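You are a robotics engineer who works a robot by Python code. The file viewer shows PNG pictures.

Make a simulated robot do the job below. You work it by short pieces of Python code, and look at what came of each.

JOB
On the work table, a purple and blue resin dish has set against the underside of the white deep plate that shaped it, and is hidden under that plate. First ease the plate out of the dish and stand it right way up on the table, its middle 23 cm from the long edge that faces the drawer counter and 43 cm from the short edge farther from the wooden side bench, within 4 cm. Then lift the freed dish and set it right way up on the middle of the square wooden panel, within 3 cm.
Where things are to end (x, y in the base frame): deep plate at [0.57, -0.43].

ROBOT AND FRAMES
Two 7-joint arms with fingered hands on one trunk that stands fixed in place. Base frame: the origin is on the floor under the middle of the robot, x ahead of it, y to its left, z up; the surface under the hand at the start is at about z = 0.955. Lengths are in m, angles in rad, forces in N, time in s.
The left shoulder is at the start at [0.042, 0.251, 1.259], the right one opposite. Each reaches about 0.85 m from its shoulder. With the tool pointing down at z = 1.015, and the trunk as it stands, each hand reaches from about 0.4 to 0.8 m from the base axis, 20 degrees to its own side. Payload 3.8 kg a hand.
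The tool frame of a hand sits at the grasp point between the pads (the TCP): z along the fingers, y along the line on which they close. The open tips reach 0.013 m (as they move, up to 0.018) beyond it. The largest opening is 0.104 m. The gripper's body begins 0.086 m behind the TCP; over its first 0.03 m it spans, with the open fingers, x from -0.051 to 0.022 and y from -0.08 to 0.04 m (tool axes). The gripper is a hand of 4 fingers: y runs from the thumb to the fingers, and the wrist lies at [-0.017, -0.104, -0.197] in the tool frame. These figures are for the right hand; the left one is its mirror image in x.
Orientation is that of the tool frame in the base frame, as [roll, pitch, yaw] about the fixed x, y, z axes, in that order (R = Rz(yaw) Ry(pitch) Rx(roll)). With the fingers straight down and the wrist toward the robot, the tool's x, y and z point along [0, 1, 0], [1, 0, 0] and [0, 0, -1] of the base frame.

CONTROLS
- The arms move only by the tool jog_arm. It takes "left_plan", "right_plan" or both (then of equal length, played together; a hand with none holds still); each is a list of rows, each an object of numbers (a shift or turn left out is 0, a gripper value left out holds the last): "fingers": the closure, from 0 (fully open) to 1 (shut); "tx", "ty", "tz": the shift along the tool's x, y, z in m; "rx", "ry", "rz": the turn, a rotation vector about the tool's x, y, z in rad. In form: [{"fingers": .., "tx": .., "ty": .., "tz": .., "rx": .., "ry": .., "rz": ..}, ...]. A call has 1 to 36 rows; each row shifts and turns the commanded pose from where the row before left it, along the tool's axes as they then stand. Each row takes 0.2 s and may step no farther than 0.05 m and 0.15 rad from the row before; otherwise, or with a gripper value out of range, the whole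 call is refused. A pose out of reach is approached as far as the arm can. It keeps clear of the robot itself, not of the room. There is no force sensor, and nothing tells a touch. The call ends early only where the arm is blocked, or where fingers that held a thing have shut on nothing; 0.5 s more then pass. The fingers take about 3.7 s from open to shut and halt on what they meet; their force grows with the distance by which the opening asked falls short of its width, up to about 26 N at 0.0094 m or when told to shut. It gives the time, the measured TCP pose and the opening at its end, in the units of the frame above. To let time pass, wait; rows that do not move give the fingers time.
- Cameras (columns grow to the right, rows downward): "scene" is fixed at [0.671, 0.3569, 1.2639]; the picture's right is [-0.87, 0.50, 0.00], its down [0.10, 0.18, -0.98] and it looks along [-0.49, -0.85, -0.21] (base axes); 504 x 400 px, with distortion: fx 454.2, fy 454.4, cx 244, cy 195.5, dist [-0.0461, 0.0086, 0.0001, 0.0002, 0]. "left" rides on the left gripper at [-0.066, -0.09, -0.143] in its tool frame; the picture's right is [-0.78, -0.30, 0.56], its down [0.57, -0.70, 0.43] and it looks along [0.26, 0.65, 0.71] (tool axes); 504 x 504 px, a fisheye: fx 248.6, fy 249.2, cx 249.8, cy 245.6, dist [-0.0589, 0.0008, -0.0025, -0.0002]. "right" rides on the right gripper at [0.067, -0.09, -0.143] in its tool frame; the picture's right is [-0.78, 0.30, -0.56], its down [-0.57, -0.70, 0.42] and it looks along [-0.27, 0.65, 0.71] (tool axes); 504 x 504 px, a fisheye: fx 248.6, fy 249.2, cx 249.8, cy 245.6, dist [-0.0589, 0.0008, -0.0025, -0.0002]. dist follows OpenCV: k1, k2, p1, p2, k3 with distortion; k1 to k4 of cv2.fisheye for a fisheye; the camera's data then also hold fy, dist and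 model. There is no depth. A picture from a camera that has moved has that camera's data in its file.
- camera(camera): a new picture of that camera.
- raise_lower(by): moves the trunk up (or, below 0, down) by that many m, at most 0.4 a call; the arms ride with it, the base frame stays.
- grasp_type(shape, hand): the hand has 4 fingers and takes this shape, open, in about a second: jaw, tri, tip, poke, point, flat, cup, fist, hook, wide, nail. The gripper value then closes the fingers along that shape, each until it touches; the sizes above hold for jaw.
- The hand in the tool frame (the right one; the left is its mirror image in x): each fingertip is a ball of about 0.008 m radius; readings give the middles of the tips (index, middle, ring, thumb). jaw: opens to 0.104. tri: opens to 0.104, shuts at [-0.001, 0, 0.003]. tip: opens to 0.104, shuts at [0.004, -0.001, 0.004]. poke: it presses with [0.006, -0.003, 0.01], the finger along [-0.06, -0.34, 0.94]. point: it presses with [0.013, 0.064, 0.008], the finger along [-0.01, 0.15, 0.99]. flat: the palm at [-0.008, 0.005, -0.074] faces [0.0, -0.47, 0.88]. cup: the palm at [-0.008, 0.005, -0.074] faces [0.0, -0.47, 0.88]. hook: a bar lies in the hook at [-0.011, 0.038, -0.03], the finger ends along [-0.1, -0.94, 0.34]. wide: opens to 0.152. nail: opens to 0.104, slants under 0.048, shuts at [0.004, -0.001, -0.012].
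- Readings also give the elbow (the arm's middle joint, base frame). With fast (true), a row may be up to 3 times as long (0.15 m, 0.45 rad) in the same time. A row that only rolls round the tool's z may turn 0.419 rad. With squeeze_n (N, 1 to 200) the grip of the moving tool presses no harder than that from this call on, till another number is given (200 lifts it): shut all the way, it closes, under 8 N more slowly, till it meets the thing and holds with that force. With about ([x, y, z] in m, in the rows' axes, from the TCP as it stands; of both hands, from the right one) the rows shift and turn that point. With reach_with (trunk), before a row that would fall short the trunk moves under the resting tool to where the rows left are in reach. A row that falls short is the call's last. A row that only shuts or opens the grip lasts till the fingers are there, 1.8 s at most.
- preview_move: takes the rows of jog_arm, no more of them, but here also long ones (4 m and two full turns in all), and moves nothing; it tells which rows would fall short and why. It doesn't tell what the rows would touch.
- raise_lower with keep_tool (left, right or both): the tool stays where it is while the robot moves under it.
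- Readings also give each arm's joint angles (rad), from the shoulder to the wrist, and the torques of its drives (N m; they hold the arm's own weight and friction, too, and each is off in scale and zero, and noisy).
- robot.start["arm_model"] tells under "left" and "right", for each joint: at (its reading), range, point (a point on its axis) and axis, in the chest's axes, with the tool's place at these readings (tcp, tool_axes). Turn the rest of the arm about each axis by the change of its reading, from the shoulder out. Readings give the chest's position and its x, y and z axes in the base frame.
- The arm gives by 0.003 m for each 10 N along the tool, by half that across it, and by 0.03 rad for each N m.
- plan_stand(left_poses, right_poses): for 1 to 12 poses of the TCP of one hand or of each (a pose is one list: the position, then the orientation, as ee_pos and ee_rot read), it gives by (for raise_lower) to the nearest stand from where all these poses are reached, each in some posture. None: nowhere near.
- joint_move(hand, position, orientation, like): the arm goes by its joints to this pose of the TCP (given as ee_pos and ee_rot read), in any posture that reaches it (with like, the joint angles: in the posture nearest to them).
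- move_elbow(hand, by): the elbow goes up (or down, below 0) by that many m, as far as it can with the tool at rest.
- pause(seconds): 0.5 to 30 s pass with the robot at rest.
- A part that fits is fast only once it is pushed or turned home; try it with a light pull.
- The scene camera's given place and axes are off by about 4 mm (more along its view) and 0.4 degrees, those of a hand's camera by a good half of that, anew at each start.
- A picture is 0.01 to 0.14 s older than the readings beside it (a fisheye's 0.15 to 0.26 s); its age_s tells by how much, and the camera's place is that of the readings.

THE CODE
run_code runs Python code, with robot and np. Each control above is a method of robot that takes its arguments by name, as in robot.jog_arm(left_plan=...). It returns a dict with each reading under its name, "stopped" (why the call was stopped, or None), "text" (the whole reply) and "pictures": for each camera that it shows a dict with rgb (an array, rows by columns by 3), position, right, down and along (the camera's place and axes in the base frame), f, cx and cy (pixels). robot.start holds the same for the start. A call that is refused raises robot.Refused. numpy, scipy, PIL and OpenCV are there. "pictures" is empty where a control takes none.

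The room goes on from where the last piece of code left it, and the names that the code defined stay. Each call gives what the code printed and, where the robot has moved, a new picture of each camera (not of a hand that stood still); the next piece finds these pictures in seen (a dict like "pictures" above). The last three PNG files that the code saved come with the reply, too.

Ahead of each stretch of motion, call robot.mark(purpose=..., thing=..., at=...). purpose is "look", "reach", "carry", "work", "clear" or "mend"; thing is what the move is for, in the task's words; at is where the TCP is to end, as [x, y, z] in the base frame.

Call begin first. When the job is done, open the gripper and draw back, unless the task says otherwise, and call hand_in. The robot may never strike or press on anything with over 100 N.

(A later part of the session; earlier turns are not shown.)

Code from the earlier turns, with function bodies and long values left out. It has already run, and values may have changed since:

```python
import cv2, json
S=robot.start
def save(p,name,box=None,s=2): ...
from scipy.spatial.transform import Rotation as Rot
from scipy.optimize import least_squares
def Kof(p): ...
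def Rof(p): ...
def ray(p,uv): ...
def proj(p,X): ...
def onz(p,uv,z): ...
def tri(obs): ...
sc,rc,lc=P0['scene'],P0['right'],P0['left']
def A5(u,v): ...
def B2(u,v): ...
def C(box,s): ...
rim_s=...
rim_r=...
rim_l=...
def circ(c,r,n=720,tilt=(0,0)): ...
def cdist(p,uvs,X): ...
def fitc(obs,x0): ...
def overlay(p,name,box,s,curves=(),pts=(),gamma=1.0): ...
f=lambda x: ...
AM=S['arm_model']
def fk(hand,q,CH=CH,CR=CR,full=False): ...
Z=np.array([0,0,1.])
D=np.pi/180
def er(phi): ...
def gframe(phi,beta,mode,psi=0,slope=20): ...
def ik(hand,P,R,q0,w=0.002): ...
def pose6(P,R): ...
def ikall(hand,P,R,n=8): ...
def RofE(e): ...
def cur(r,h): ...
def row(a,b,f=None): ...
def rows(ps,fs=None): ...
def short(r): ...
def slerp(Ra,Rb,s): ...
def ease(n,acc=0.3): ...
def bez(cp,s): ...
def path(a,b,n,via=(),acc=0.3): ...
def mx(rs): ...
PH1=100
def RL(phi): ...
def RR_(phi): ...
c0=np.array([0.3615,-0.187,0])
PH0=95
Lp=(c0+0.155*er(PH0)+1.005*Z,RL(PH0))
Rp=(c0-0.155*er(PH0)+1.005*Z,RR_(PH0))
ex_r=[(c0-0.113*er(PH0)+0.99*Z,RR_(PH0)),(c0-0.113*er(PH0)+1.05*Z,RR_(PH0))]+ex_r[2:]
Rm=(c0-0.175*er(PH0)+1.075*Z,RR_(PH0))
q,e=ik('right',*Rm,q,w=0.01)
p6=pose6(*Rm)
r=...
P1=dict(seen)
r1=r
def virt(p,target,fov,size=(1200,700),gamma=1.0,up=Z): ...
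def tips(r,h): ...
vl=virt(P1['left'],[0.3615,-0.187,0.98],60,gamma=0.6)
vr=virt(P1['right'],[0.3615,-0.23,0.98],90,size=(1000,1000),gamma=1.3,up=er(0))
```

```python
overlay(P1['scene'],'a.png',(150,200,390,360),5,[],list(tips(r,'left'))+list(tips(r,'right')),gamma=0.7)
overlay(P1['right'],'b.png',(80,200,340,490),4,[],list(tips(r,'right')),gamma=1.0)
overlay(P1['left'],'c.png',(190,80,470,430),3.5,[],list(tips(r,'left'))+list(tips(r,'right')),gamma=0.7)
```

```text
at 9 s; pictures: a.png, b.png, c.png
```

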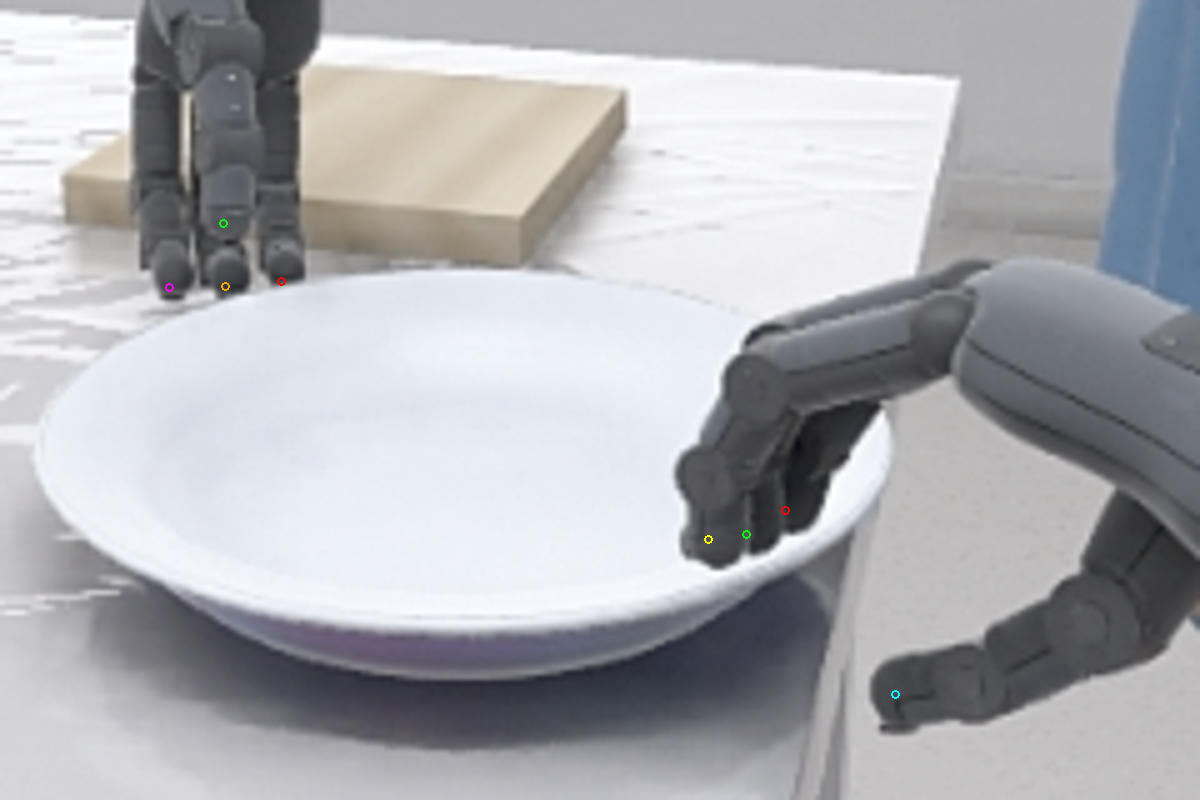

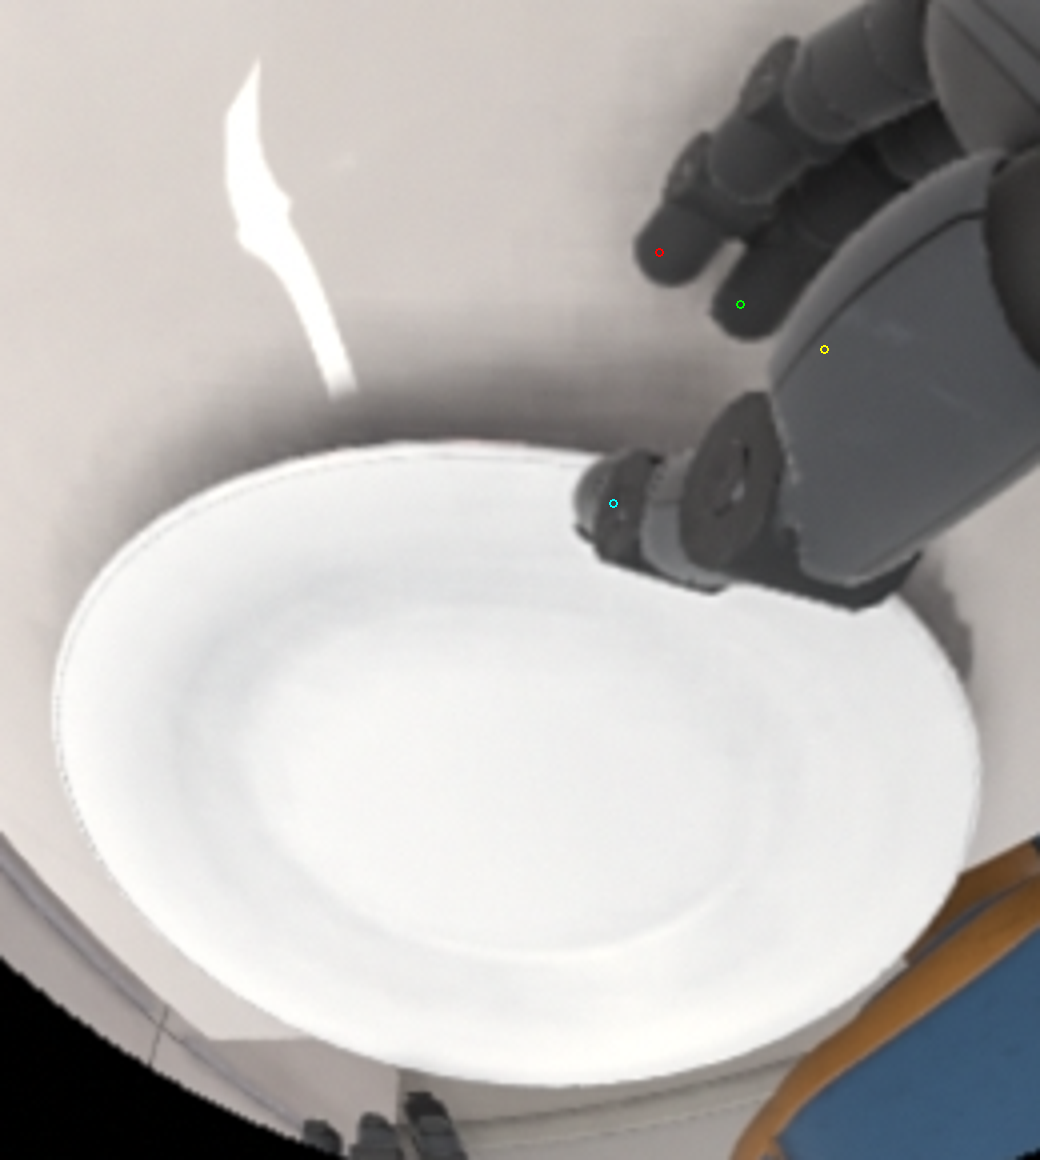

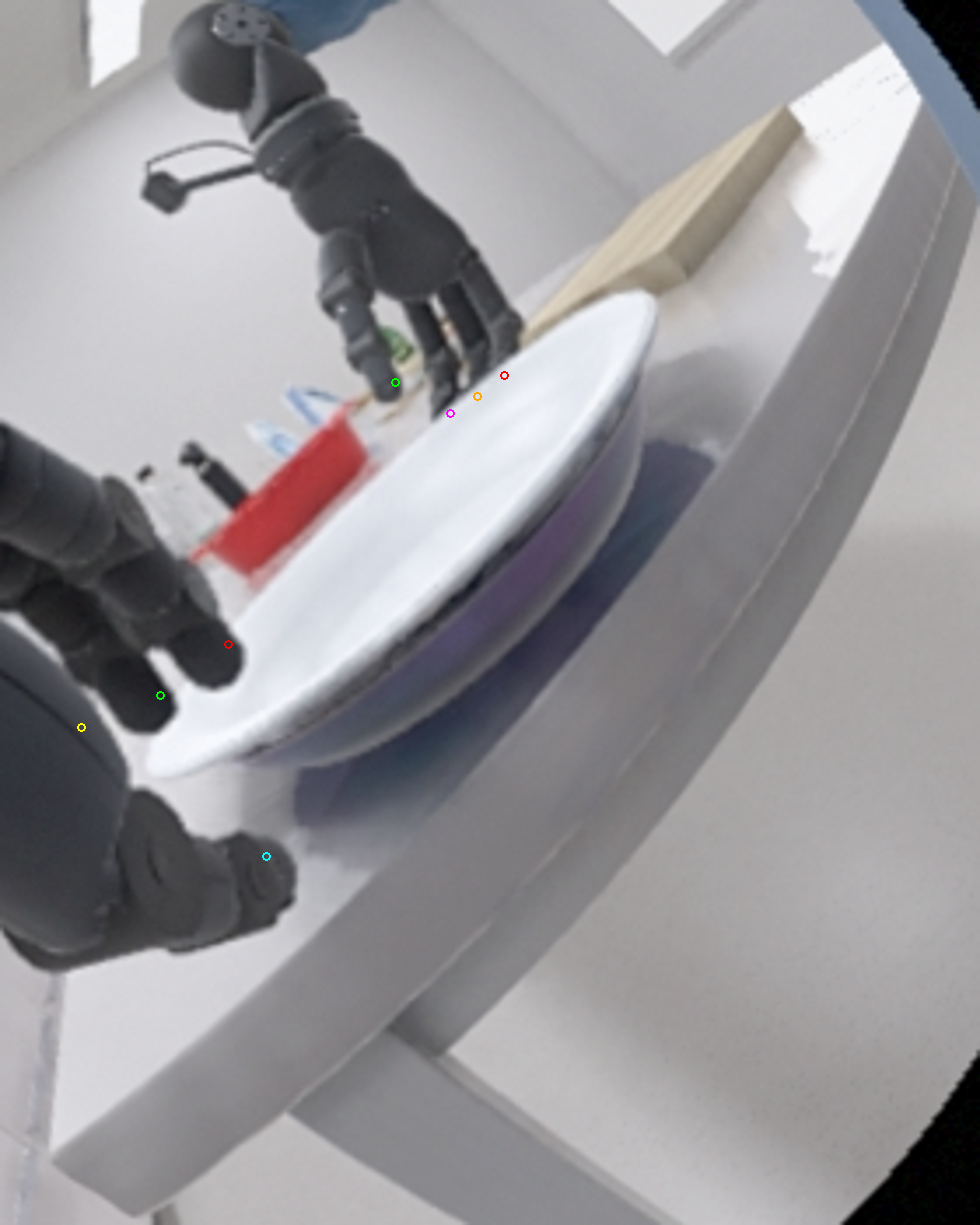

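```python
Sa=C((150,200),5);Rb=C((80,200),4);Lc=C((190,80),3.5);S7=C((95,0),7)
def corr(p,x):
    q=dict(p);R=Rof(p);q['position']=p['position']+R@x[:3];R2=R@Rot.from_rotvec(x[3:6]).as_matrix()
    q['right'],q['down'],q['along']=R2.T;return q
rim_r1=[Rb(*a) for a in [(52,710),(65,625),(120,540),(200,490),(300,455),(400,441),(480,440),(570,450),(920,625),(965,700),(982,780),(965,860),(900,962),(800,1030),(680,1072),(560,1086),(440,1077),(320,1040),(200,975),(110,880),(68,795)]]
def v2l(u,v): return tuple(proj(P1['left'],vl['position']+ray(vl,(u,v))[0])[0])
rim_l1=[v2l(*a) for a in [(149,335),(165,315),(400,264),(500,258),(600,256),(700,258),(800,264),(900,277),(980,295),(1025,318),(1038,337),(1020,358),(980,377),(170,360),(210,378)]]
tl,tr=tips(r1,'left'),tips(r1,'right');tl0,tr0=tips(S,'left'),tips(S,'right')
def unpack(x): return dict(s=x[0:6],r=x[6:12],l=x[12:18],pl=x[18:23],pan=x[23:28],zt=x[28],tc=x[29:32])
def torus_res(p,uvs,pl):
    X=circ(pl[:3],pl[3]-pl[4],n=1440);d=ray(p,uvs);V=X-p['position'];t=d@V.T
    dist=np.sqrt(np.maximum((V**2).sum(1)[None]-t**2,0));i=dist.argmin(1);k=np.arange(len(d))
    hit=p['position']+d*((pl[2]-p['position'][2])/d[:,2])[:,None];sg=np.sign(np.linalg.norm(hit[:,:2]-pl[:2],axis=1)-(pl[3]-pl[4]))
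    return (sg*dist[k,i]-pl[4])/t[k,i]*p['f']
def pancorners(pan):
    return np.array([[pan[0]+pan[3]*np.cos(pan[4]+k*np.pi/2),pan[1]+pan[3]*np.sin(pan[4]+k*np.pi/2),pan[2]] for k in range(4)])
def resid(x,show=False):
    u=unpack(x);s=corr(sc,u['s']);ra=corr(rc,u['r']);rb=corr(P1['right'],u['r']);la=corr(lc,u['l']);lb=corr(P1['left'],u['l']);o=[]
    for p,uv in ((s,rim_s),(ra,rim_r),(la,rim_l),(rb,rim_r1),(lb,rim_l1)): o.append(torus_res(p,uv,u['pl'])/1.2)
    pc=pancorners(u['pan']);pb=pc.copy();pb[:,2]=u['zt']
    def pt(p,X,uv,sg=0.8): o.append(((proj(p,X)-np.array(uv))/sg).ravel())
    pt(s,pc,[A5(165,222),A5(622,268),A5(726,139),A5(338,109)]);pt(s,pb[:2],[A5(167,272),A5(620,315)])
    pt(ra,pc[[0,1,3]],[B2(348,683),B2(135,723),B2(427,876)]);pt(rb,pc[0],[(327.5,108)],1.2)
    pt(lb,pc[[1,2]],[Lc(665,250),Lc(784,104)]);pt(lb,pb[[1,2]],[Lc(689,278),Lc(803,130)])
    tc=np.array([u['tc'][0],u['tc'][1],u['zt']])
    pt(la,tc,[B2(590,795)]);pt(lb,tc,[Lc(52,1160)],1.2);pt(rb,tc,[Rb(208,1039)],1.2)
    tc2=tc+0.8*er(225+u['tc'][2]*100);pt(s,tc2,[Sa(960,78)],1.5)
    pt(s,[tl[2],tl[3],tr[0],tr[1],tr[2]],[Sa(715,540),Sa(900,689),Sa(172,275),Sa(228,274),Sa(284,268)],1.0)
    pt(s,[tl0[3],tr0[3]],[S7(950,695),S7(686,708)],1.0)
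    pt(rb,tr[:2],[Rb(668,252),Rb(747,304)]);pt(lb,[tl[0],tl[1],tl[3],tr[3]],[Lc(213,658),Lc(145,702),Lc(261,868),Lc(387,388)])
    o+= [u['s']/np.r_[.004,.004,.006,[.007]*3],u['r']/np.r_[[.0025]*3,[.004]*3],u['l']/np.r_[[.0025]*3,[.004]*3],[(u['pl'][4]-0.0025)/0.001]]
    if show:
        for a in o: print(np.round(a,1))
    return np.concatenate(o)
x0=np.r_[np.zeros(18),0.3615,-0.187,0.994,0.126,0.0025,0.226,-0.519,0.983,0.14,0,0.955,0.4266,0.0397,0]
def jac(x):
    f0=resid(x);return np.stack([(resid(x+2e-4*e)-resid(x-2e-4*e))/4e-4 for e in np.eye(len(x))],1)
sol=least_squares(resid,x0,jac=jac,x_scale=0.003,loss='soft_l1',f_scale=1.5,max_nfev=40);U=unpack(sol.x);resid(sol.x,True);print(U)
print(unpack(np.sqrt(np.diag(np.linalg.inv(sol.jac.T@sol.jac)))))
def cal(P): return {k:corr(p,U[k[0]]) for k,p in P.items()}
Q1=cal(P1);pc_=U['pl'][:2]
v2=virt(Q1['left'],[*pc_,0.98],52,size=(1400,600),gamma=0.6)
overlay(v2,'a.png',(0,0,1400,600),1,[circ(U['pl'][:3],U['pl'][3]),circ([*pc_,0.981],0.102),circ([*pc_,0.956],0.08)])
overlay(v2,'b.png',(0,0,1400,600),1)
```

```text
[ 0.4 -1.2 -0.7  0.1  0.2  0.3  0.1 -0.3 -0.5 -0.5 -0.1 -0.   0.3  0.  -0.   0.   0.  -0.1  0.2]
[-0.1  0.2  0.1 -0.3 -1.2 -1.3 -0.8 -0.3 -0.6 -0.2  0.2 -0.  -0.2 -0.3 -0.6 -0.6 -0.8]
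[-0.1  0.1  0.2 -0.1  0.3 -0.  -0.1  0.3  0.6  0.7  0.5  0.5  0.  -0.8 -0.1 -0.5 -0.5 -0.3]
[-0.7  0.1  1.   0.4  0.5  0.5  0.6  0.4 -0.1  0.   0.5  0.3  1.   0.3 -0.  -0.1  0.3 -0.   0.7 -0.1 -0.8]
[ 0.2 -0.2  0.   0.1  0.1  0.2  0.2  0.  -0.  -0.4  0.1 -0.5 -0.5 -0.5 -0.5]
[-0.4  0.6 -0.2 -0.   0.2 -0.1  0.1 -0.1]
[-0.4  0.4  0.2  1.2]
[-0.3  0.5  0.1  0.9  0.1 -0.2]
[0.1 0.2]
[-0.6 -0.4 -0.   0.3]
[0.2 1.1 0.6 0.2]
[-0.8  0.7]
[-0.9 -2.2]
[ 0.3 -0. ]
[ 0.1 -1.4]
[-0.5 -0.8 -0.4  0.4  0.2  0.1  0.2  0.2  0.2  0.3]
[ 0.5 -0.3  0.1  0.5]
[-0.7 -1.1  0.3 -1. ]
[ 0.4 -0.8  0.7  1.3 -3.6 -0.2  0.  -0.1]
[-0.1 -1.1  0.3 -1.5 -0.2 -0.4]
[-0.4  0.4  0.4  0.1 -0.6 -0.6]
[ 0.9 -1.  -0.2 -0.   1.1  0.1]
[-0.5]
{'s': array([-0.0003, -0.0044,  0.0018, -0.0105, -0.0015, -0.0026]), 'r': array([-0.0009,  0.001 ,  0.0011,  0.0006, -0.0023, -0.0022]), 'l': array([ 0.0023, -0.0025, -0.0004, -0.0001,  0.0044,  0.0002]), 'pl': array([ 0.3607, -0.1914,  0.9918,  0.1256,  0.002 ]), 'pan': array([ 0.2267, -0.5208,  0.9767,  0.1407, -0.0106]), 'zt': np.float64(0.9549086886463065), 'tc': array([0.4259, 0.0364, 0.0032])}
{'s': array([0.0016, 0.0018, 0.0019, 0.0024, 0.0023, 0.0029]), 'r': array([0.0008, 0.0007, 0.001 , 0.0026, 0.0028, 0.0024]), 'l': array([0.0008, 0.0007, 0.0012, 0.0024, 0.0026, 0.0019]), 'pl': array([0.0005, 0.0005, 0.0005, 0.0003, 0.0006]), 'pan': array([0.0008, 0.0011, 0.001 , 0.0007, 0.0049]), 'zt': np.float64(0.0010327763138862304), 'tc': array([0.0015, 0.0018, 0.0033])}
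at 9 s; pictures: a.png, b.png
```

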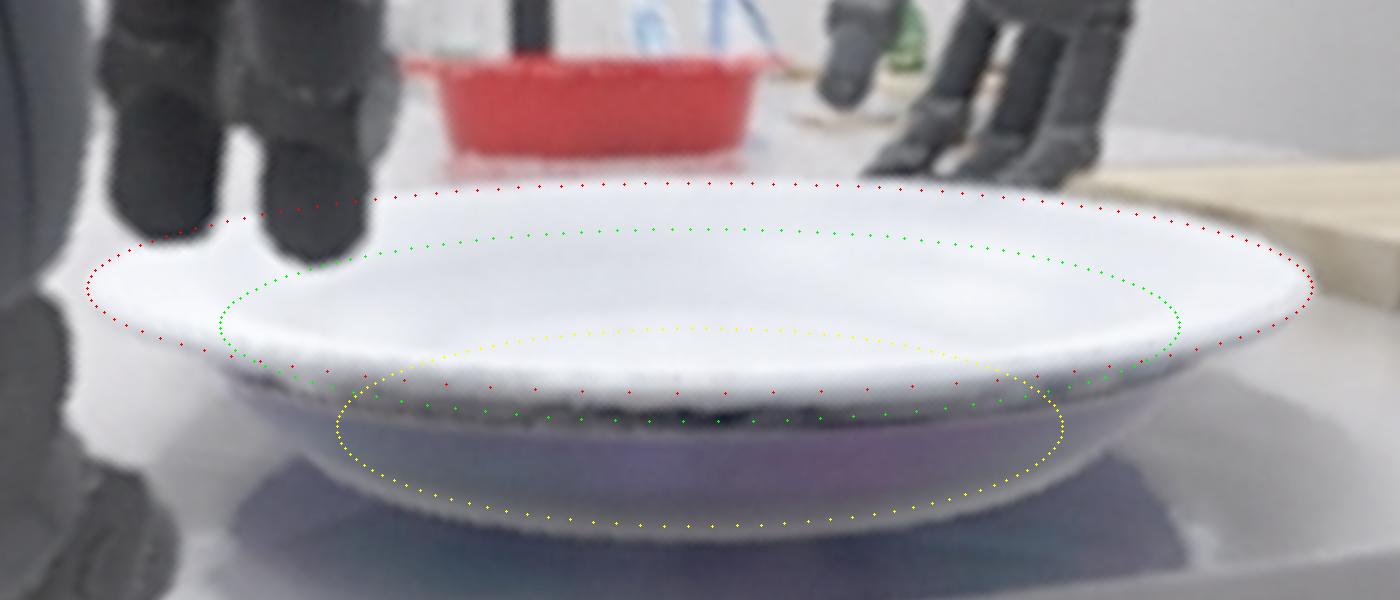

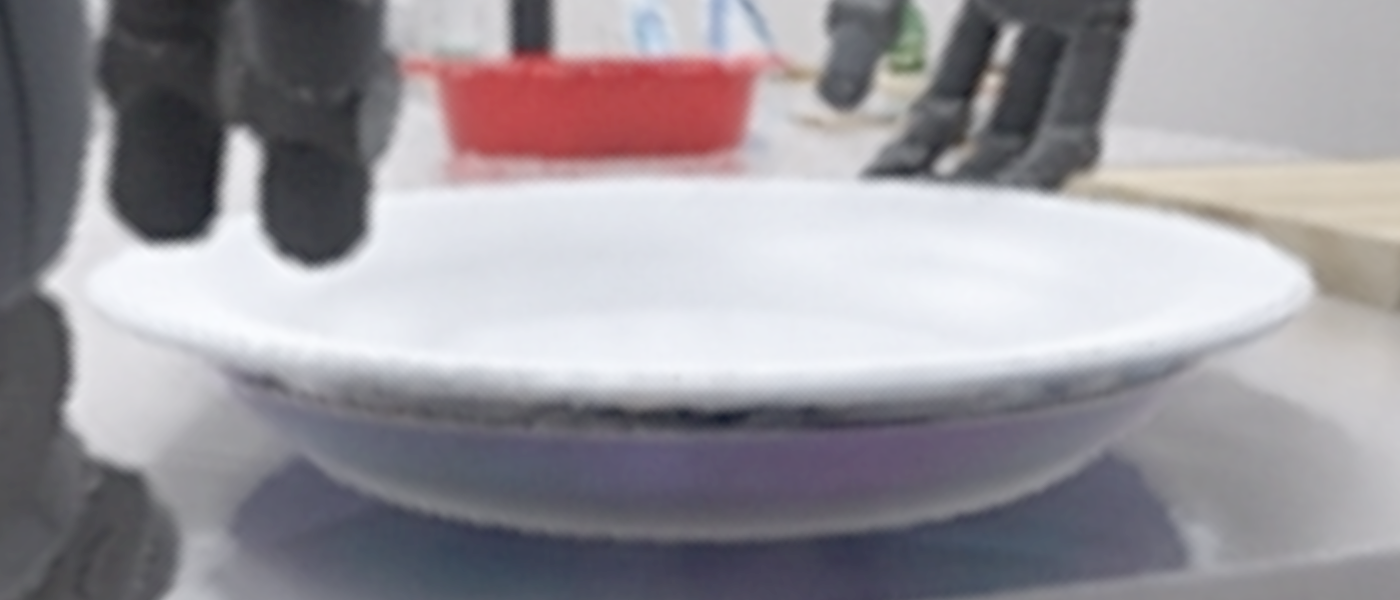

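```python
top=[(245,385),(290,400),(400,416),(550,429),(700,431),(850,425),(1000,411),(1100,396),(1170,376)]
f=lambda x:cdist(v2,top,circ([*pc_,x[0]],x[1]))
s_=least_squares(f,[0.98,0.105],x_scale=0.01,diff_step=1e-4);print(s_.x,np.round(s_.fun,1))
sil=[(120,318),(180,345),(215,368),(235,393),(270,428),(305,458),(350,487),(450,520),(570,537),(700,543),(850,535),(980,510),(1060,482),(1108,450),(1150,415),(1180,385),(1205,358),(1260,335)]
for z in np.arange(0.955,0.994,0.003):
    h=onz(v2,sil,z);d=ray(v2,sil); rr_=np.linalg.norm(h[:,:2]-pc_,axis=1)
    S_=np.array(sil,float); t=np.linspace(0,len(S_)-1,400); uv=np.c_[np.interp(t,range(len(S_)),S_[:,0]),np.interp(t,range(len(S_)),S_[:,1])]
    rr_=np.linalg.norm(onz(v2,uv,z)[:,:2]-pc_,axis=1); print(round(z,3),rr_[:200].min().round(4),rr_[200:].min().round(4))
# finger joints of the left hand in its tool frame, from the scene picture
Pl,Rl=cur(r1,'left')
def onplane(p,uv,P,R,x):
    d=ray(p,uv)[0];n=R[:,0];t=((P+x*n-p['position'])@n)/(d@n);return R.T@(p['position']+t*d-P)
for nm,uv,x in (('thumb tip',(900,689),0),('thumb nail',(882,728),0.004),('thumb IP',(966,686),0.009),('thumb MCP',(1087,626),0.011),('ring tip',(715,540),0.032),('ring DIP',(703,477),0.04),('ring PIP',(752,387),0.042),('ring MCP',(940,320),0.036)):
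    print(nm,onplane(Q1['scene'],Sa(*uv),Pl,Rl,x))
shut=np.array([[0.007,0.008,0.004],[-0.011,0.008,0.004],[-0.03,0.008,0],[0,-0.009,0.003]])
def tipsat(h,pose,w,c):
    t=shut.copy();t[:3,1]+=w/2;t[3,1]-=w/2
    if h=='left':t[:,0]*=-1
    X=pose[0]+t@pose[1].T;return np.c_[np.linalg.norm(X[:,:2]-c[:2],axis=1),X[:,2]]
c0=np.r_[pc_,0]
for h,sg,Rf in (('left',1,RL),('right',-1,RR_)):
    for w in (0.035,0.008): print(h,w,tipsat(h,(c0+sg*0.115*er(PH0)+0.99*Z,Rf(PH0)),w,c0).ravel())
```

```text
[0.9832 0.1146] [-1.3 -4.7 -2.1 -1.6  0.5  2.3  2.8  1.3  2.8]
0.955 0.0846 0.0842
0.958 0.0899 0.0901
0.961 0.0929 0.0935
0.964 0.0956 0.0963
0.967 0.0981 0.0991
0.97 0.1004 0.1016
0.973 0.1026 0.1039
0.976 0.1045 0.1062
0.979 0.1069 0.1083
0.982 0.1104 0.1112
0.985 0.1139 0.1153
0.988 0.1183 0.1203
0.991 0.123 0.1254
0.994 0.1279 0.1313
thumb tip [ 0.     -0.0251  0.0025]
thumb nail [ 0.004  -0.0299  0.0104]
thumb IP [ 0.009  -0.0329 -0.0182]
thumb MCP [ 0.011  -0.0372 -0.0535]
ring tip [ 0.032   0.0254 -0.0001]
ring DIP [ 0.04    0.0372 -0.0126]
ring PIP [ 0.042   0.0452 -0.0384]
ring MCP [ 0.036   0.031  -0.0826]
left 0.035 [0.0918 1.0032 0.0988 1.0053 0.1109 1.0105 0.1325 0.9701]
left 0.008 [0.1017 0.9942 0.1082 0.9963 0.1198 1.0015 0.1226 0.9791]
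right 0.035 [0.1334 0.9709 0.1283 0.9688 0.1281 0.9695 0.0941 1.0054]
right 0.008 [0.1237 0.9799 0.1183 0.9778 0.118  0.9785 0.1038 0.9964]
at 9 s; pictures: none, as the robot has not moved
```

```python
def RR_(phi): return gframe(phi+180,48,'fu',-17)
Lg=(c0+0.1155*er(PH0)+0.9895*Z,RL(PH0)); Rg=(c0-0.1165*er(PH0)+0.990*Z,RR_(PH0))
for w in (0.026,0.005): print(tipsat('left',Lg,w,c0).ravel(),tipsat('right',Rg,w,c0).ravel())
n=7
pl=path(cur(r,'left'),Lg,n);pr=path(cur(r,'right'),Rg,n);fs=np.minimum(0.76,np.linspace(0.69,0.85,n))
r=robot.jog_arm(left_plan=rows(pl,fs),right_plan=rows(pr,fs))
def rep(r,c=None):
    print('t',r['clock'],'stopped',r['stopped'])
    for h in ('left','right'):
        print(h,r[h+'_ee_pos'],r[h+'_ee_rot'],'w',r[h+'_gripper_width'],'\n  q',r[h+'_joint angles'],'\n  tau',r[h+'_joint torques'],'\n  tips',r[h+'_fingertips'])
        if c is not None:
            X=tips(r,h);print('  r,z',np.c_[np.linalg.norm(X[:,:2]-c[:2],axis=1),X[:,2]].ravel())
rep(r,c0);print(Lg[0],Rg[0])
def shots(): return cal({k:robot.camera(camera=k)['pictures'][k] for k in ('scene','left','right')})
Q=shots()
overlay(virt(Q['left'],[*pc_,0.98],65,size=(1300,650),gamma=0.6),'a.png',(0,0,1300,650),1)
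overlay(Q['scene'],'b.png',(140,200,380,360),5,gamma=0.7)
overlay(Q['right'],'c.png',(60,180,360,470),3.5,[circ(U['pl'][:3],U['pl'][3])])
```

```text
[0.0956 0.9997 0.1024 1.0018 0.1143 1.007  0.1297 0.9726] [0.1312 0.9736 0.1268 0.9718 0.1274 0.9728 0.0987 1.0027]
[0.1033 0.9927 0.1098 0.9948 0.1213 1.     0.122  0.9796] [0.1237 0.9807 0.119  0.9789 0.1197 0.9799 0.1063 0.9956]
t 10.6 stopped None
left [0.3502, -0.0746, 0.9893] [2.409, -0.119, 0.417] w 0.0252 
  q [1.052, 0.63, -1.696, 2.231, -0.391, -0.531, 1.253] 
  tau [14.11, 0.87, 7.37, 3.96, -0.52, 0.25, 0.12] 
  tips [[-0.0092, 0.0195, 0.004], [0.0114, 0.0196, 0.0038], [0.0313, 0.0203, -0.0005], [-0.0008, -0.021, 0.0026]]
  r,z [0.0977 0.9982 0.1054 1.0009 0.1173 1.0069 0.1308 0.9733]
right [0.3693, -0.3067, 0.99] [-2.398, -0.099, -0.195] w 0.0233 
  q [0.946, 1.419, -1.056, 2.328, 1.346, -1.388, 2.655] 
  tau [6.65, 5.43, 6.77, 0.14, -0.22, 0.33, 0.16] 
  tips [[0.0083, 0.0192, 0.0037], [-0.0121, 0.0193, 0.0038], [-0.0311, 0.0199, 0.0002], [0.0002, -0.0213, 0.003]]
  r,z [0.1296 0.9752 0.1248 0.973  0.126  0.9734 0.0984 1.0022]
[ 0.3506 -0.0763  0.9895] [ 0.3708 -0.3074  0.99  ]
at 11 s; pictures: scene, right, left, a.png, b.png, c.png
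```

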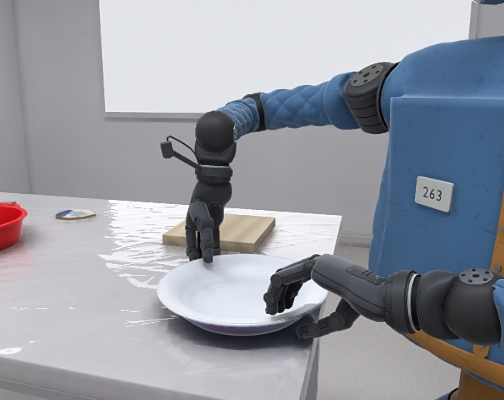

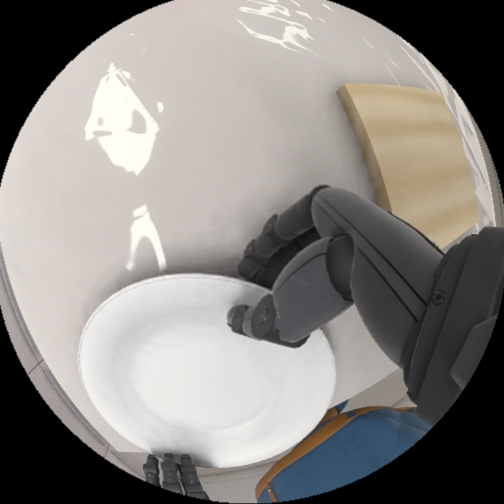

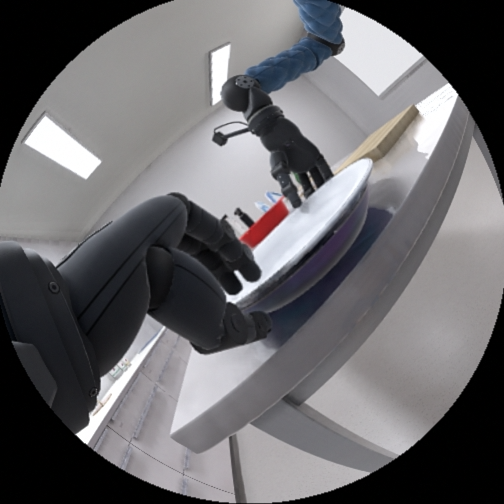

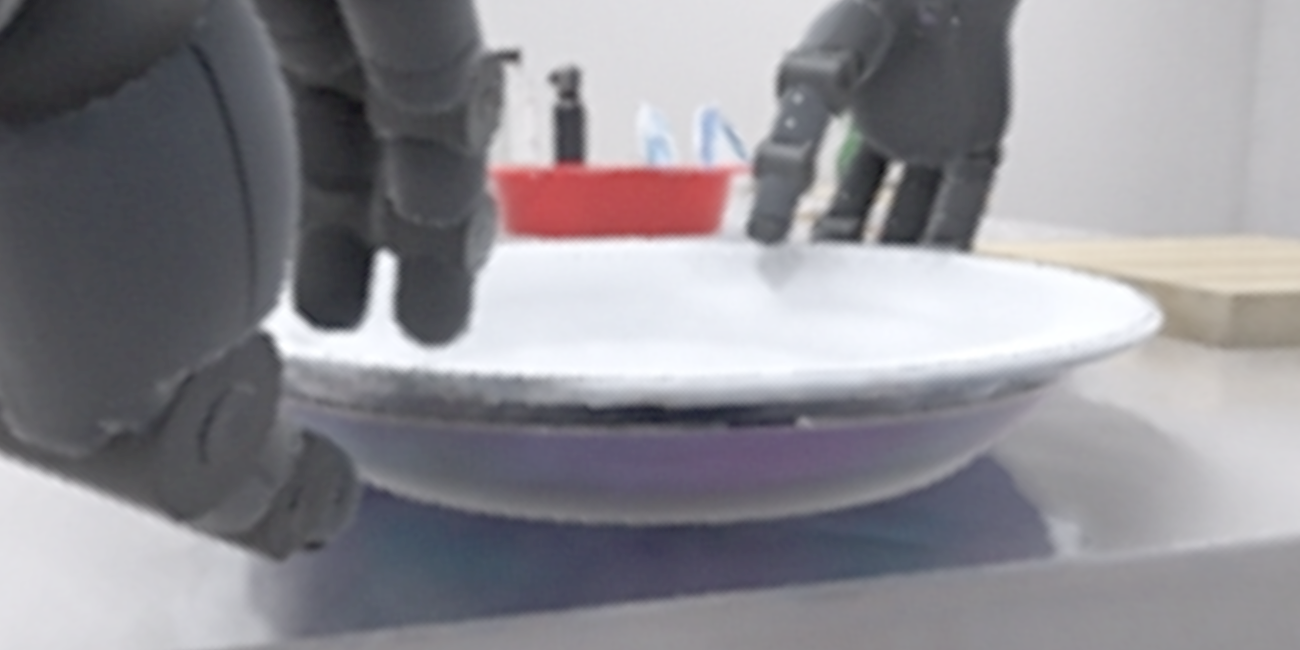

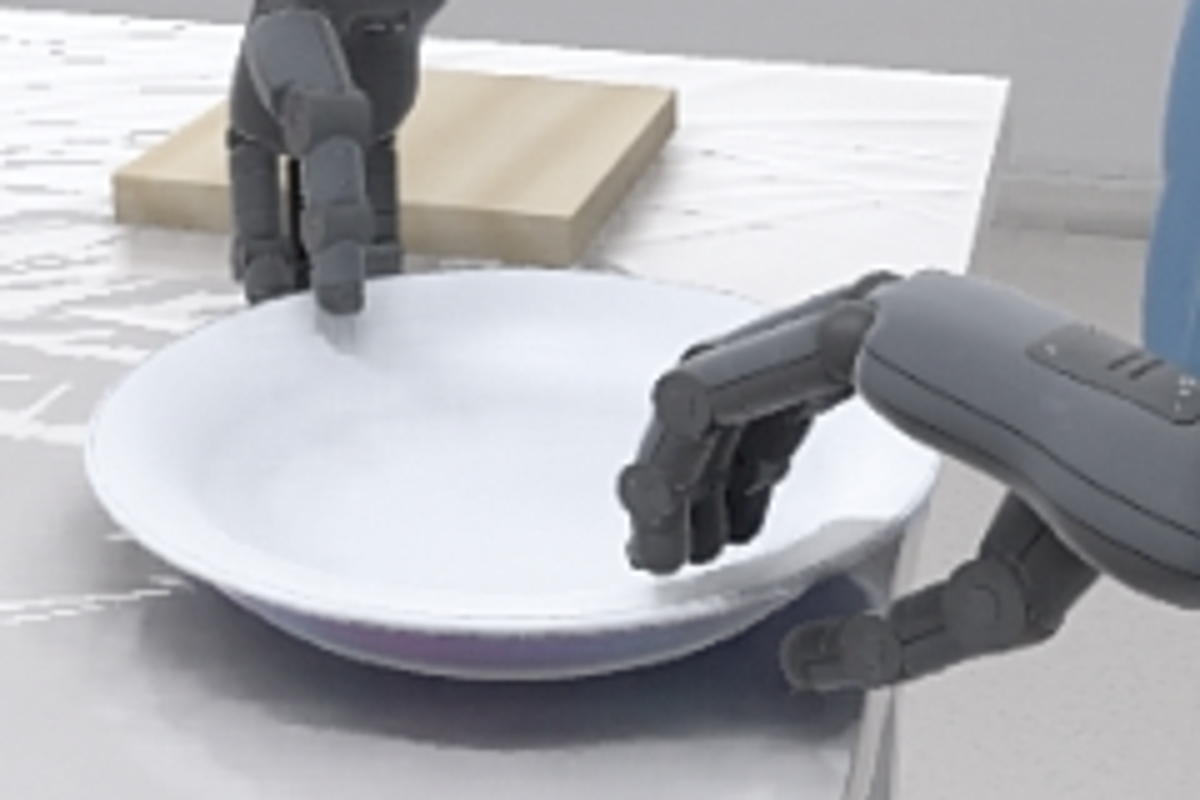

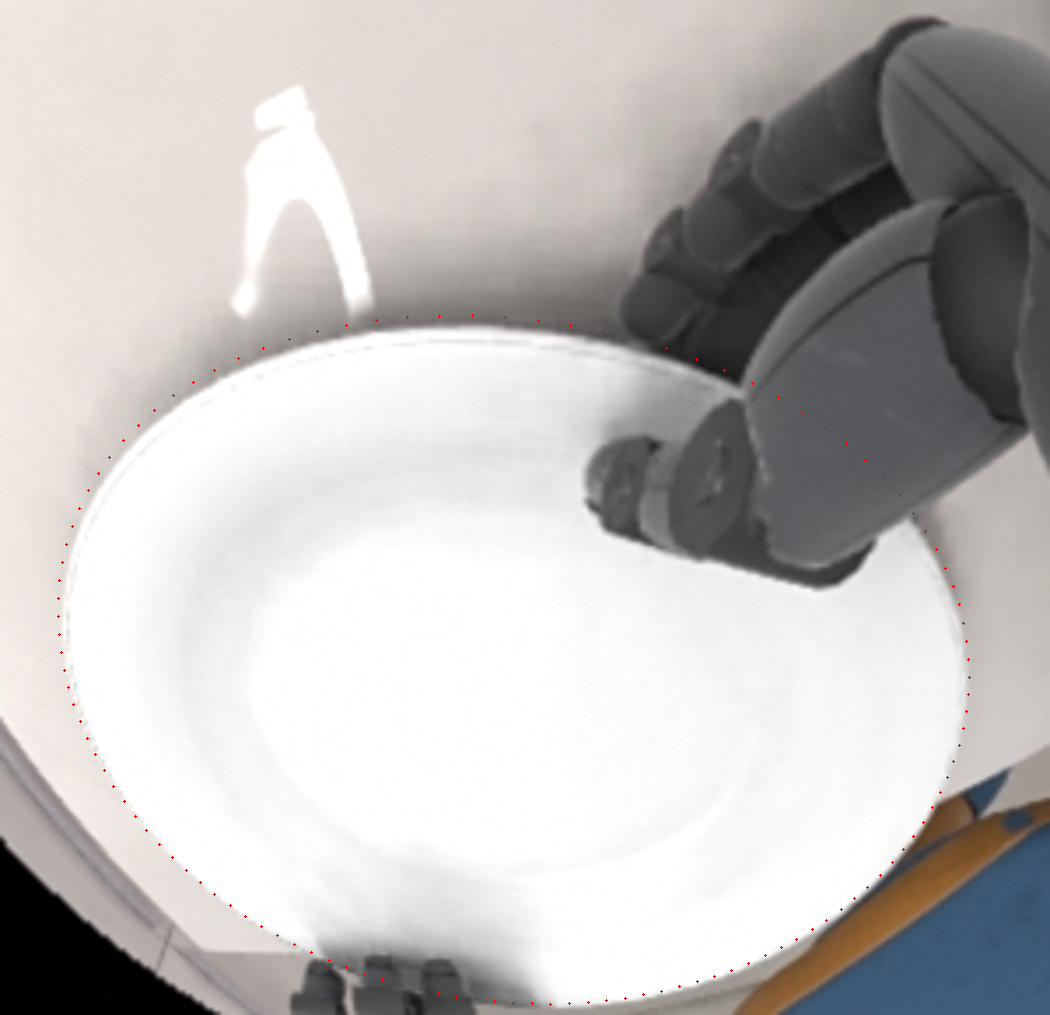

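```python
Rc=C((60,180),3.5)
uv=[Rc(*a) for a in [(65,620),(85,515),(150,430),(240,370),(340,337),(460,325),(570,333),(680,362),(930,540),(960,620),(963,700),(935,810),(850,908),(720,976),(600,1002),(250,920),(140,820),(85,725)]]
f=lambda x:torus_res(Q['right'],uv,np.r_[x,U['pl'][3:]])
s_=least_squares(f,U['pl'][:3],x_scale=0.01,diff_step=3e-4);print(s_.x,np.round(s_.fun,1))
vv=virt(Q['left'],[*pc_,0.98],65,size=(1300,650),gamma=0.6)
overlay(vv,'a.png',(0,0,1300,650),1,[circ(U['pl'][:3],U['pl'][3]),circ([*pc_,0.9815],0.110)],list(tips(r,'left'))+list(tips(r,'right')))
```

```text
[ 0.359  -0.1896  0.9902] [-0.2  0.3 -0.3 -0.1  0.1  0.   0.2 -0.3  0.7 -0.3 -1.2  0.7  0.7 -0.2 -0.3  0.3  0.  -0. ]
at 11 s; pictures: a.png
```

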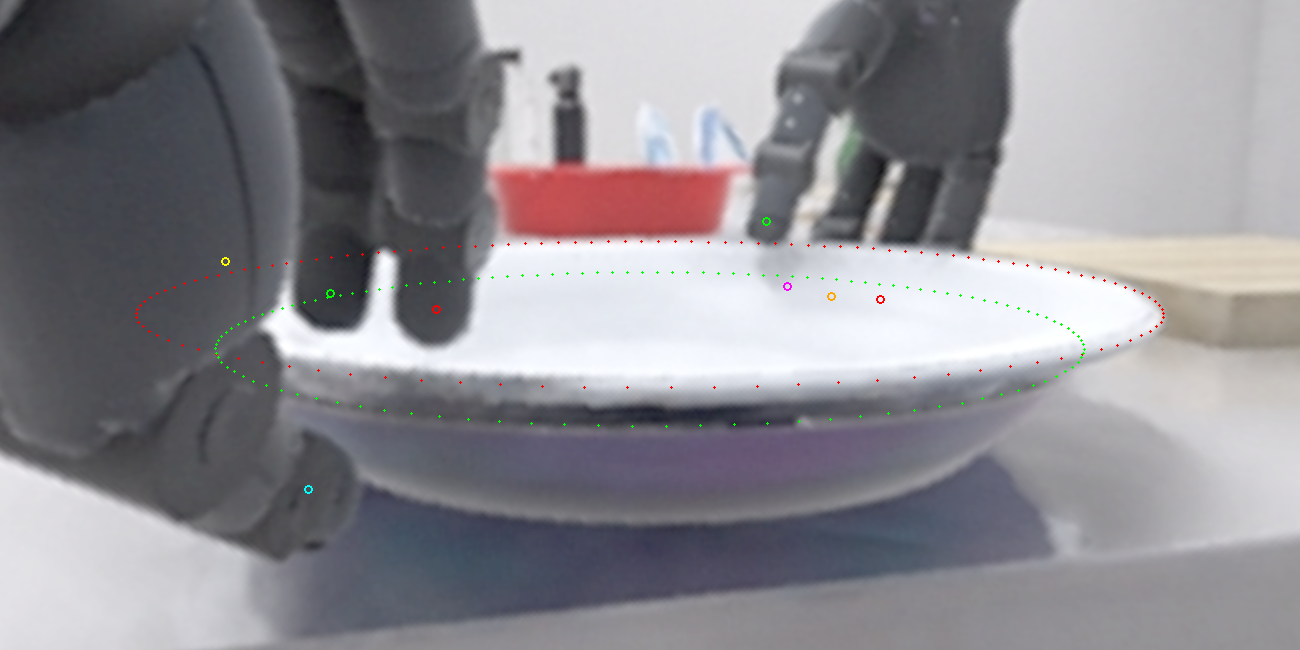

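```python
tau_free={h:np.array(r[h+'_joint torques']) for h in ('left','right')}
a,b=cur(r,'left'),cur(r,'right')
lr=[row(a,(a[0]-0.001*er(PH0),a[1]),0.82),{'fingers':1.0},{'fingers':1.0}]
rr=[row(b,(b[0]+0.001*er(PH0)-0.001*Z,b[1]),0.82),{'fingers':1.0},{'fingers':1.0}]
r=robot.jog_arm(left_plan=lr,right_plan=rr,squeeze_n=20);rep(r,c0)
Q=shots()
overlay(virt(Q['left'],[*pc_,0.98],65,size=(1300,650),gamma=0.6),'a.png',(0,0,1300,650),1,[circ(U['pl'][:3],U['pl'][3])])
overlay(Q['scene'],'b.png',(140,200,380,360),5,[circ(U['pl'][:3],U['pl'][3])],gamma=0.7)
overlay(Q['right'],'c.png',(60,180,360,470),3.5,[circ(U['pl'][:3],U['pl'][3])])
```

```text
t 12.9 stopped None
left [0.3518, -0.0777, 0.9906] [2.407, -0.118, 0.413] w 0.0084 
  q [1.052, 0.627, -1.696, 2.231, -0.391, -0.531, 1.253] 
  tau [13.15, 2.46, 5.86, 3.25, -0.07, 0.09, 0.06] 
  tips [[-0.0076, 0.013, 0.0035], [0.0109, 0.0165, 0.0042], [0.0312, 0.0129, 0.0005], [-0.0002, -0.0075, 0.0027]]
  r,z [0.1    0.9958 0.104  0.9998 0.1188 1.0025 0.1178 0.9836]
right [0.3701, -0.306, 0.9907] [-2.395, -0.102, -0.19] w 0.002 
  q [0.948, 1.415, -1.054, 2.325, 1.346, -1.386, 2.649] 
  tau [6.31, 5.74, 6.15, -0.28, -0.13, 0.33, 0.18] 
  tips [[0.0066, 0.0035, 0.0032], [-0.0113, 0.0057, 0.0022], [-0.0305, 0.0045, 0.0], [-0.0008, -0.0111, 0.0017]]
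  r,z [0.1175 0.9867 0.1153 0.9841 0.1141 0.9846 0.1057 0.9969]
at 13 s; pictures: scene, right, left, a.png, b.png, c.png
```

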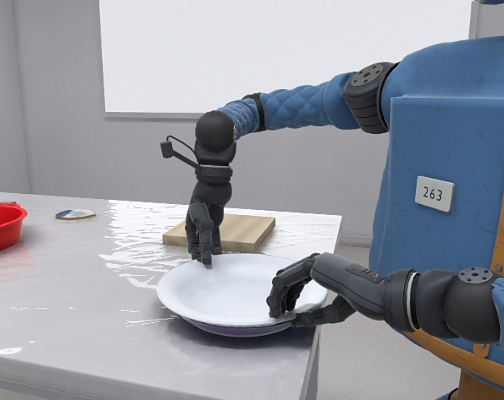

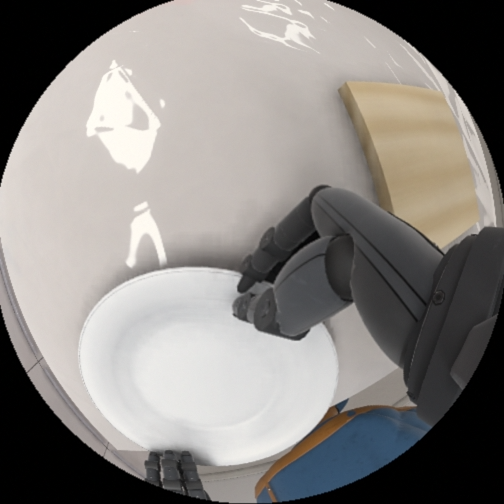

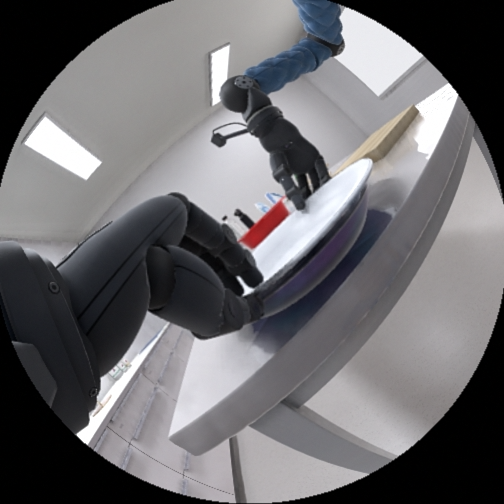

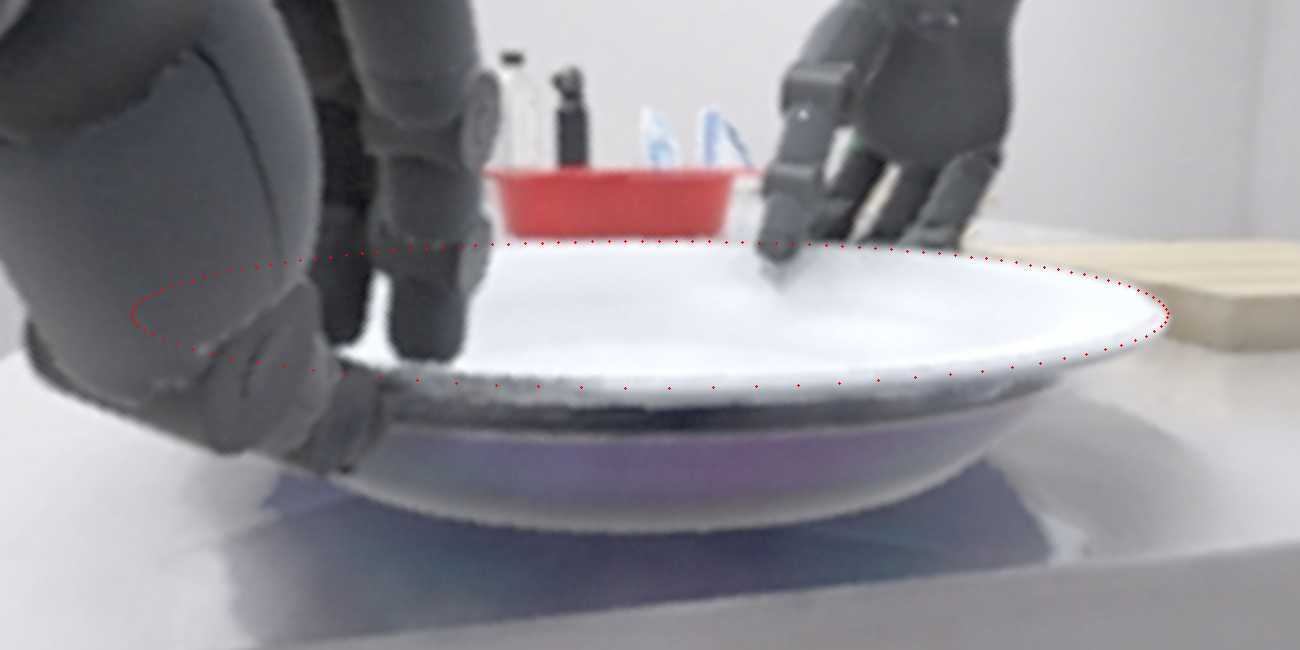

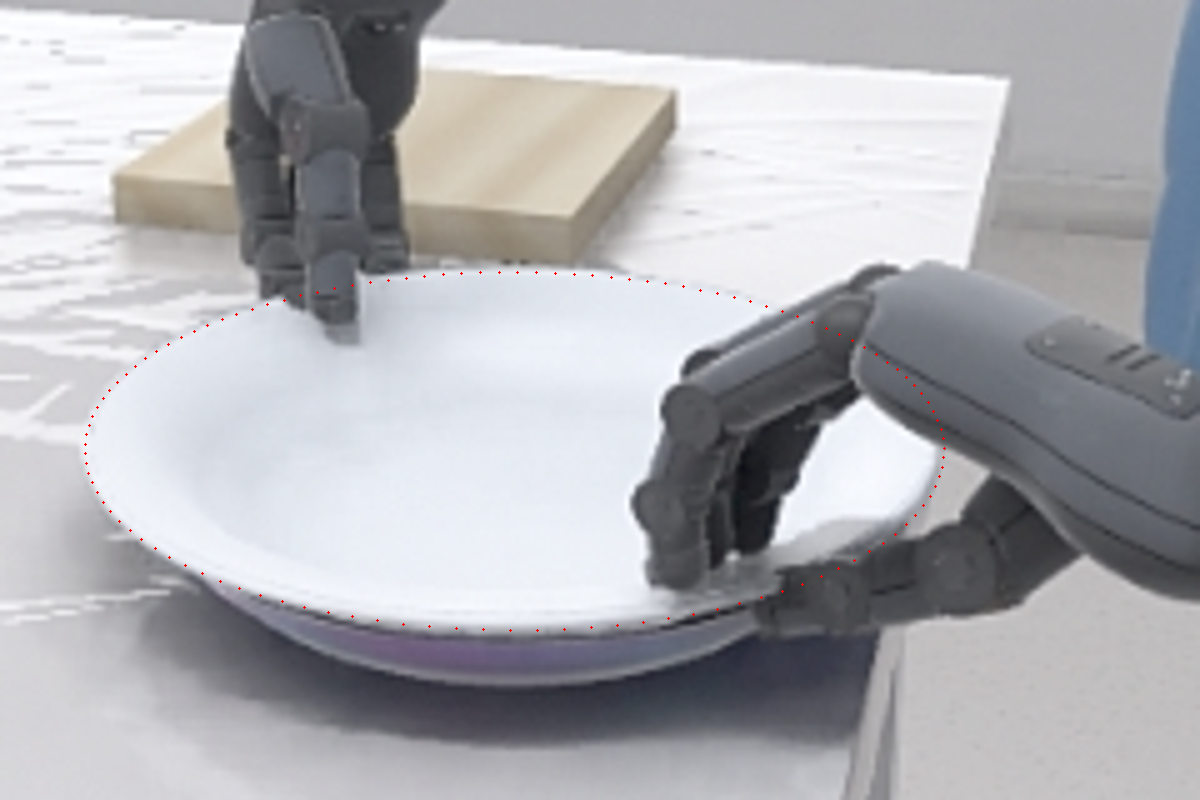

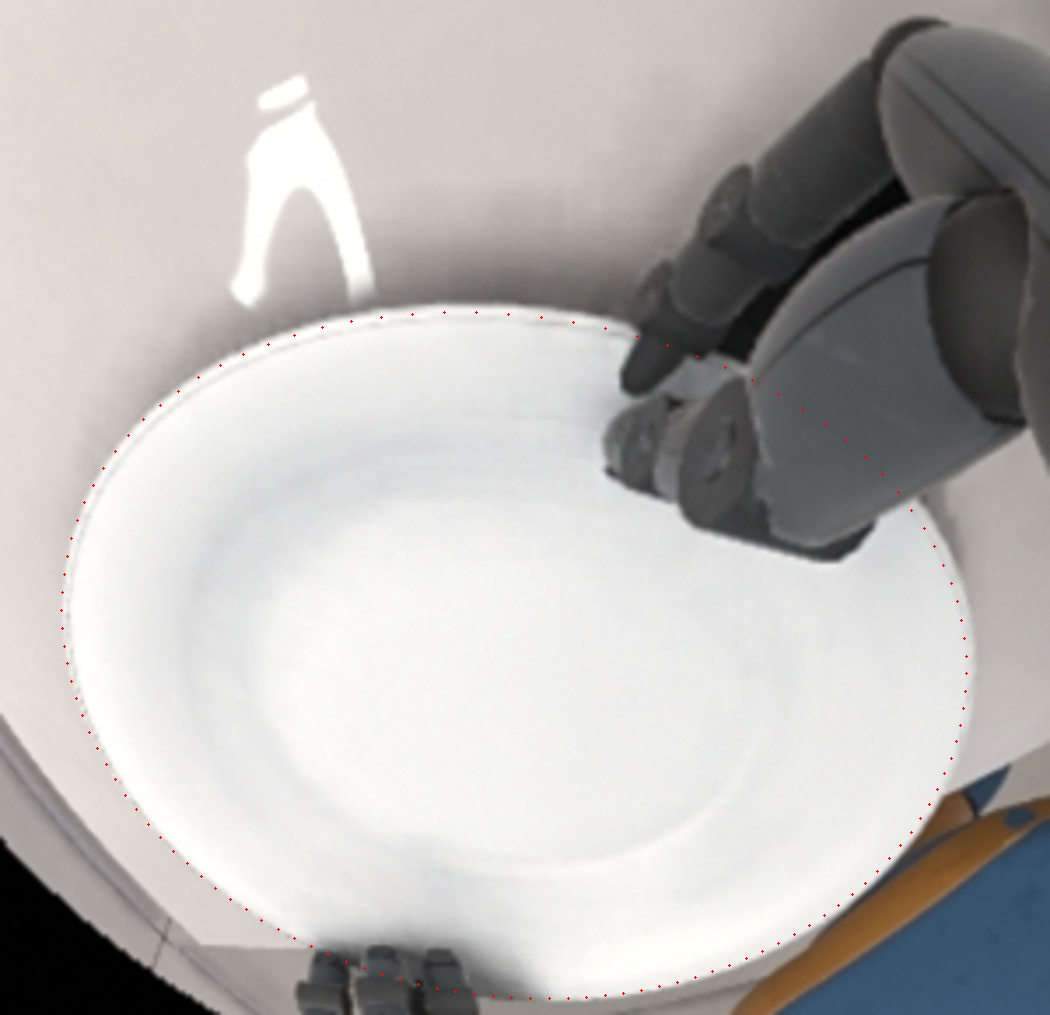

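```python
c1=np.array([0.565,-0.425,0])
robot.mark(purpose='carry',thing='white deep plate',at=list(map(float,c1-0.116*er(PH1)+0.986*Z)))
a,b=cur(r,'left'),cur(r,'right')
n=5
r=robot.jog_arm(left_plan=rows(path(a,(a[0]+0.015*Z,a[1]),n)),right_plan=rows(path(b,(b[0]+0.015*Z,b[1]),n)));rep(r,c0)
Q=shots();cc=U['pl'][:3]+0.015*Z
overlay(virt(Q['left'],[*pc_,0.99],65,size=(1300,650),gamma=0.6),'a.png',(0,0,1300,650),1,[circ(cc,U['pl'][3]),circ([*pc_,0.9815],0.110)])
overlay(Q['scene'],'b.png',(140,190,380,350),5,[circ(cc,U['pl'][3])],gamma=0.7)
overlay(Q['right'],'c.png',(60,180,360,470),3.5,[circ(cc,U['pl'][3])])
```

```text
t 14.4 stopped None
left [0.3512, -0.0777, 1.0036] [2.405, -0.116, 0.417] w 0.007 
  q [1.108, 0.625, -1.712, 2.262, -0.353, -0.562, 1.264] 
  tau [14.42, 0.94, 7.93, 4.03, -0.53, 0.05, -0.05] 
  tips [[-0.0076, 0.013, 0.0035], [0.0117, 0.0137, 0.0038], [0.0294, 0.0107, 0.0], [-0.0004, -0.0054, 0.0016]]
  r,z [0.1001 1.0088 0.1066 1.0113 0.1195 1.0141 0.1169 0.9988]
right [0.3706, -0.3048, 1.0044] [-2.394, -0.1, -0.195] w 0.0012 
  q [0.972, 1.421, -1.03, 2.335, 1.388, -1.419, 2.651] 
  tau [6.93, 6.36, 7.3, -0.81, -0.48, 0.18, 0.19] 
  tips [[0.0073, 0.0048, 0.0047], [-0.0113, 0.0057, 0.0022], [-0.0302, 0.0029, 0.0003], [0.0, -0.0099, 0.0021]]
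  r,z [0.1166 0.9985 0.114  0.9978 0.1113 0.9992 0.1054 1.0096]
at 14 s; pictures: scene, right, left, a.png, b.png, c.png
```

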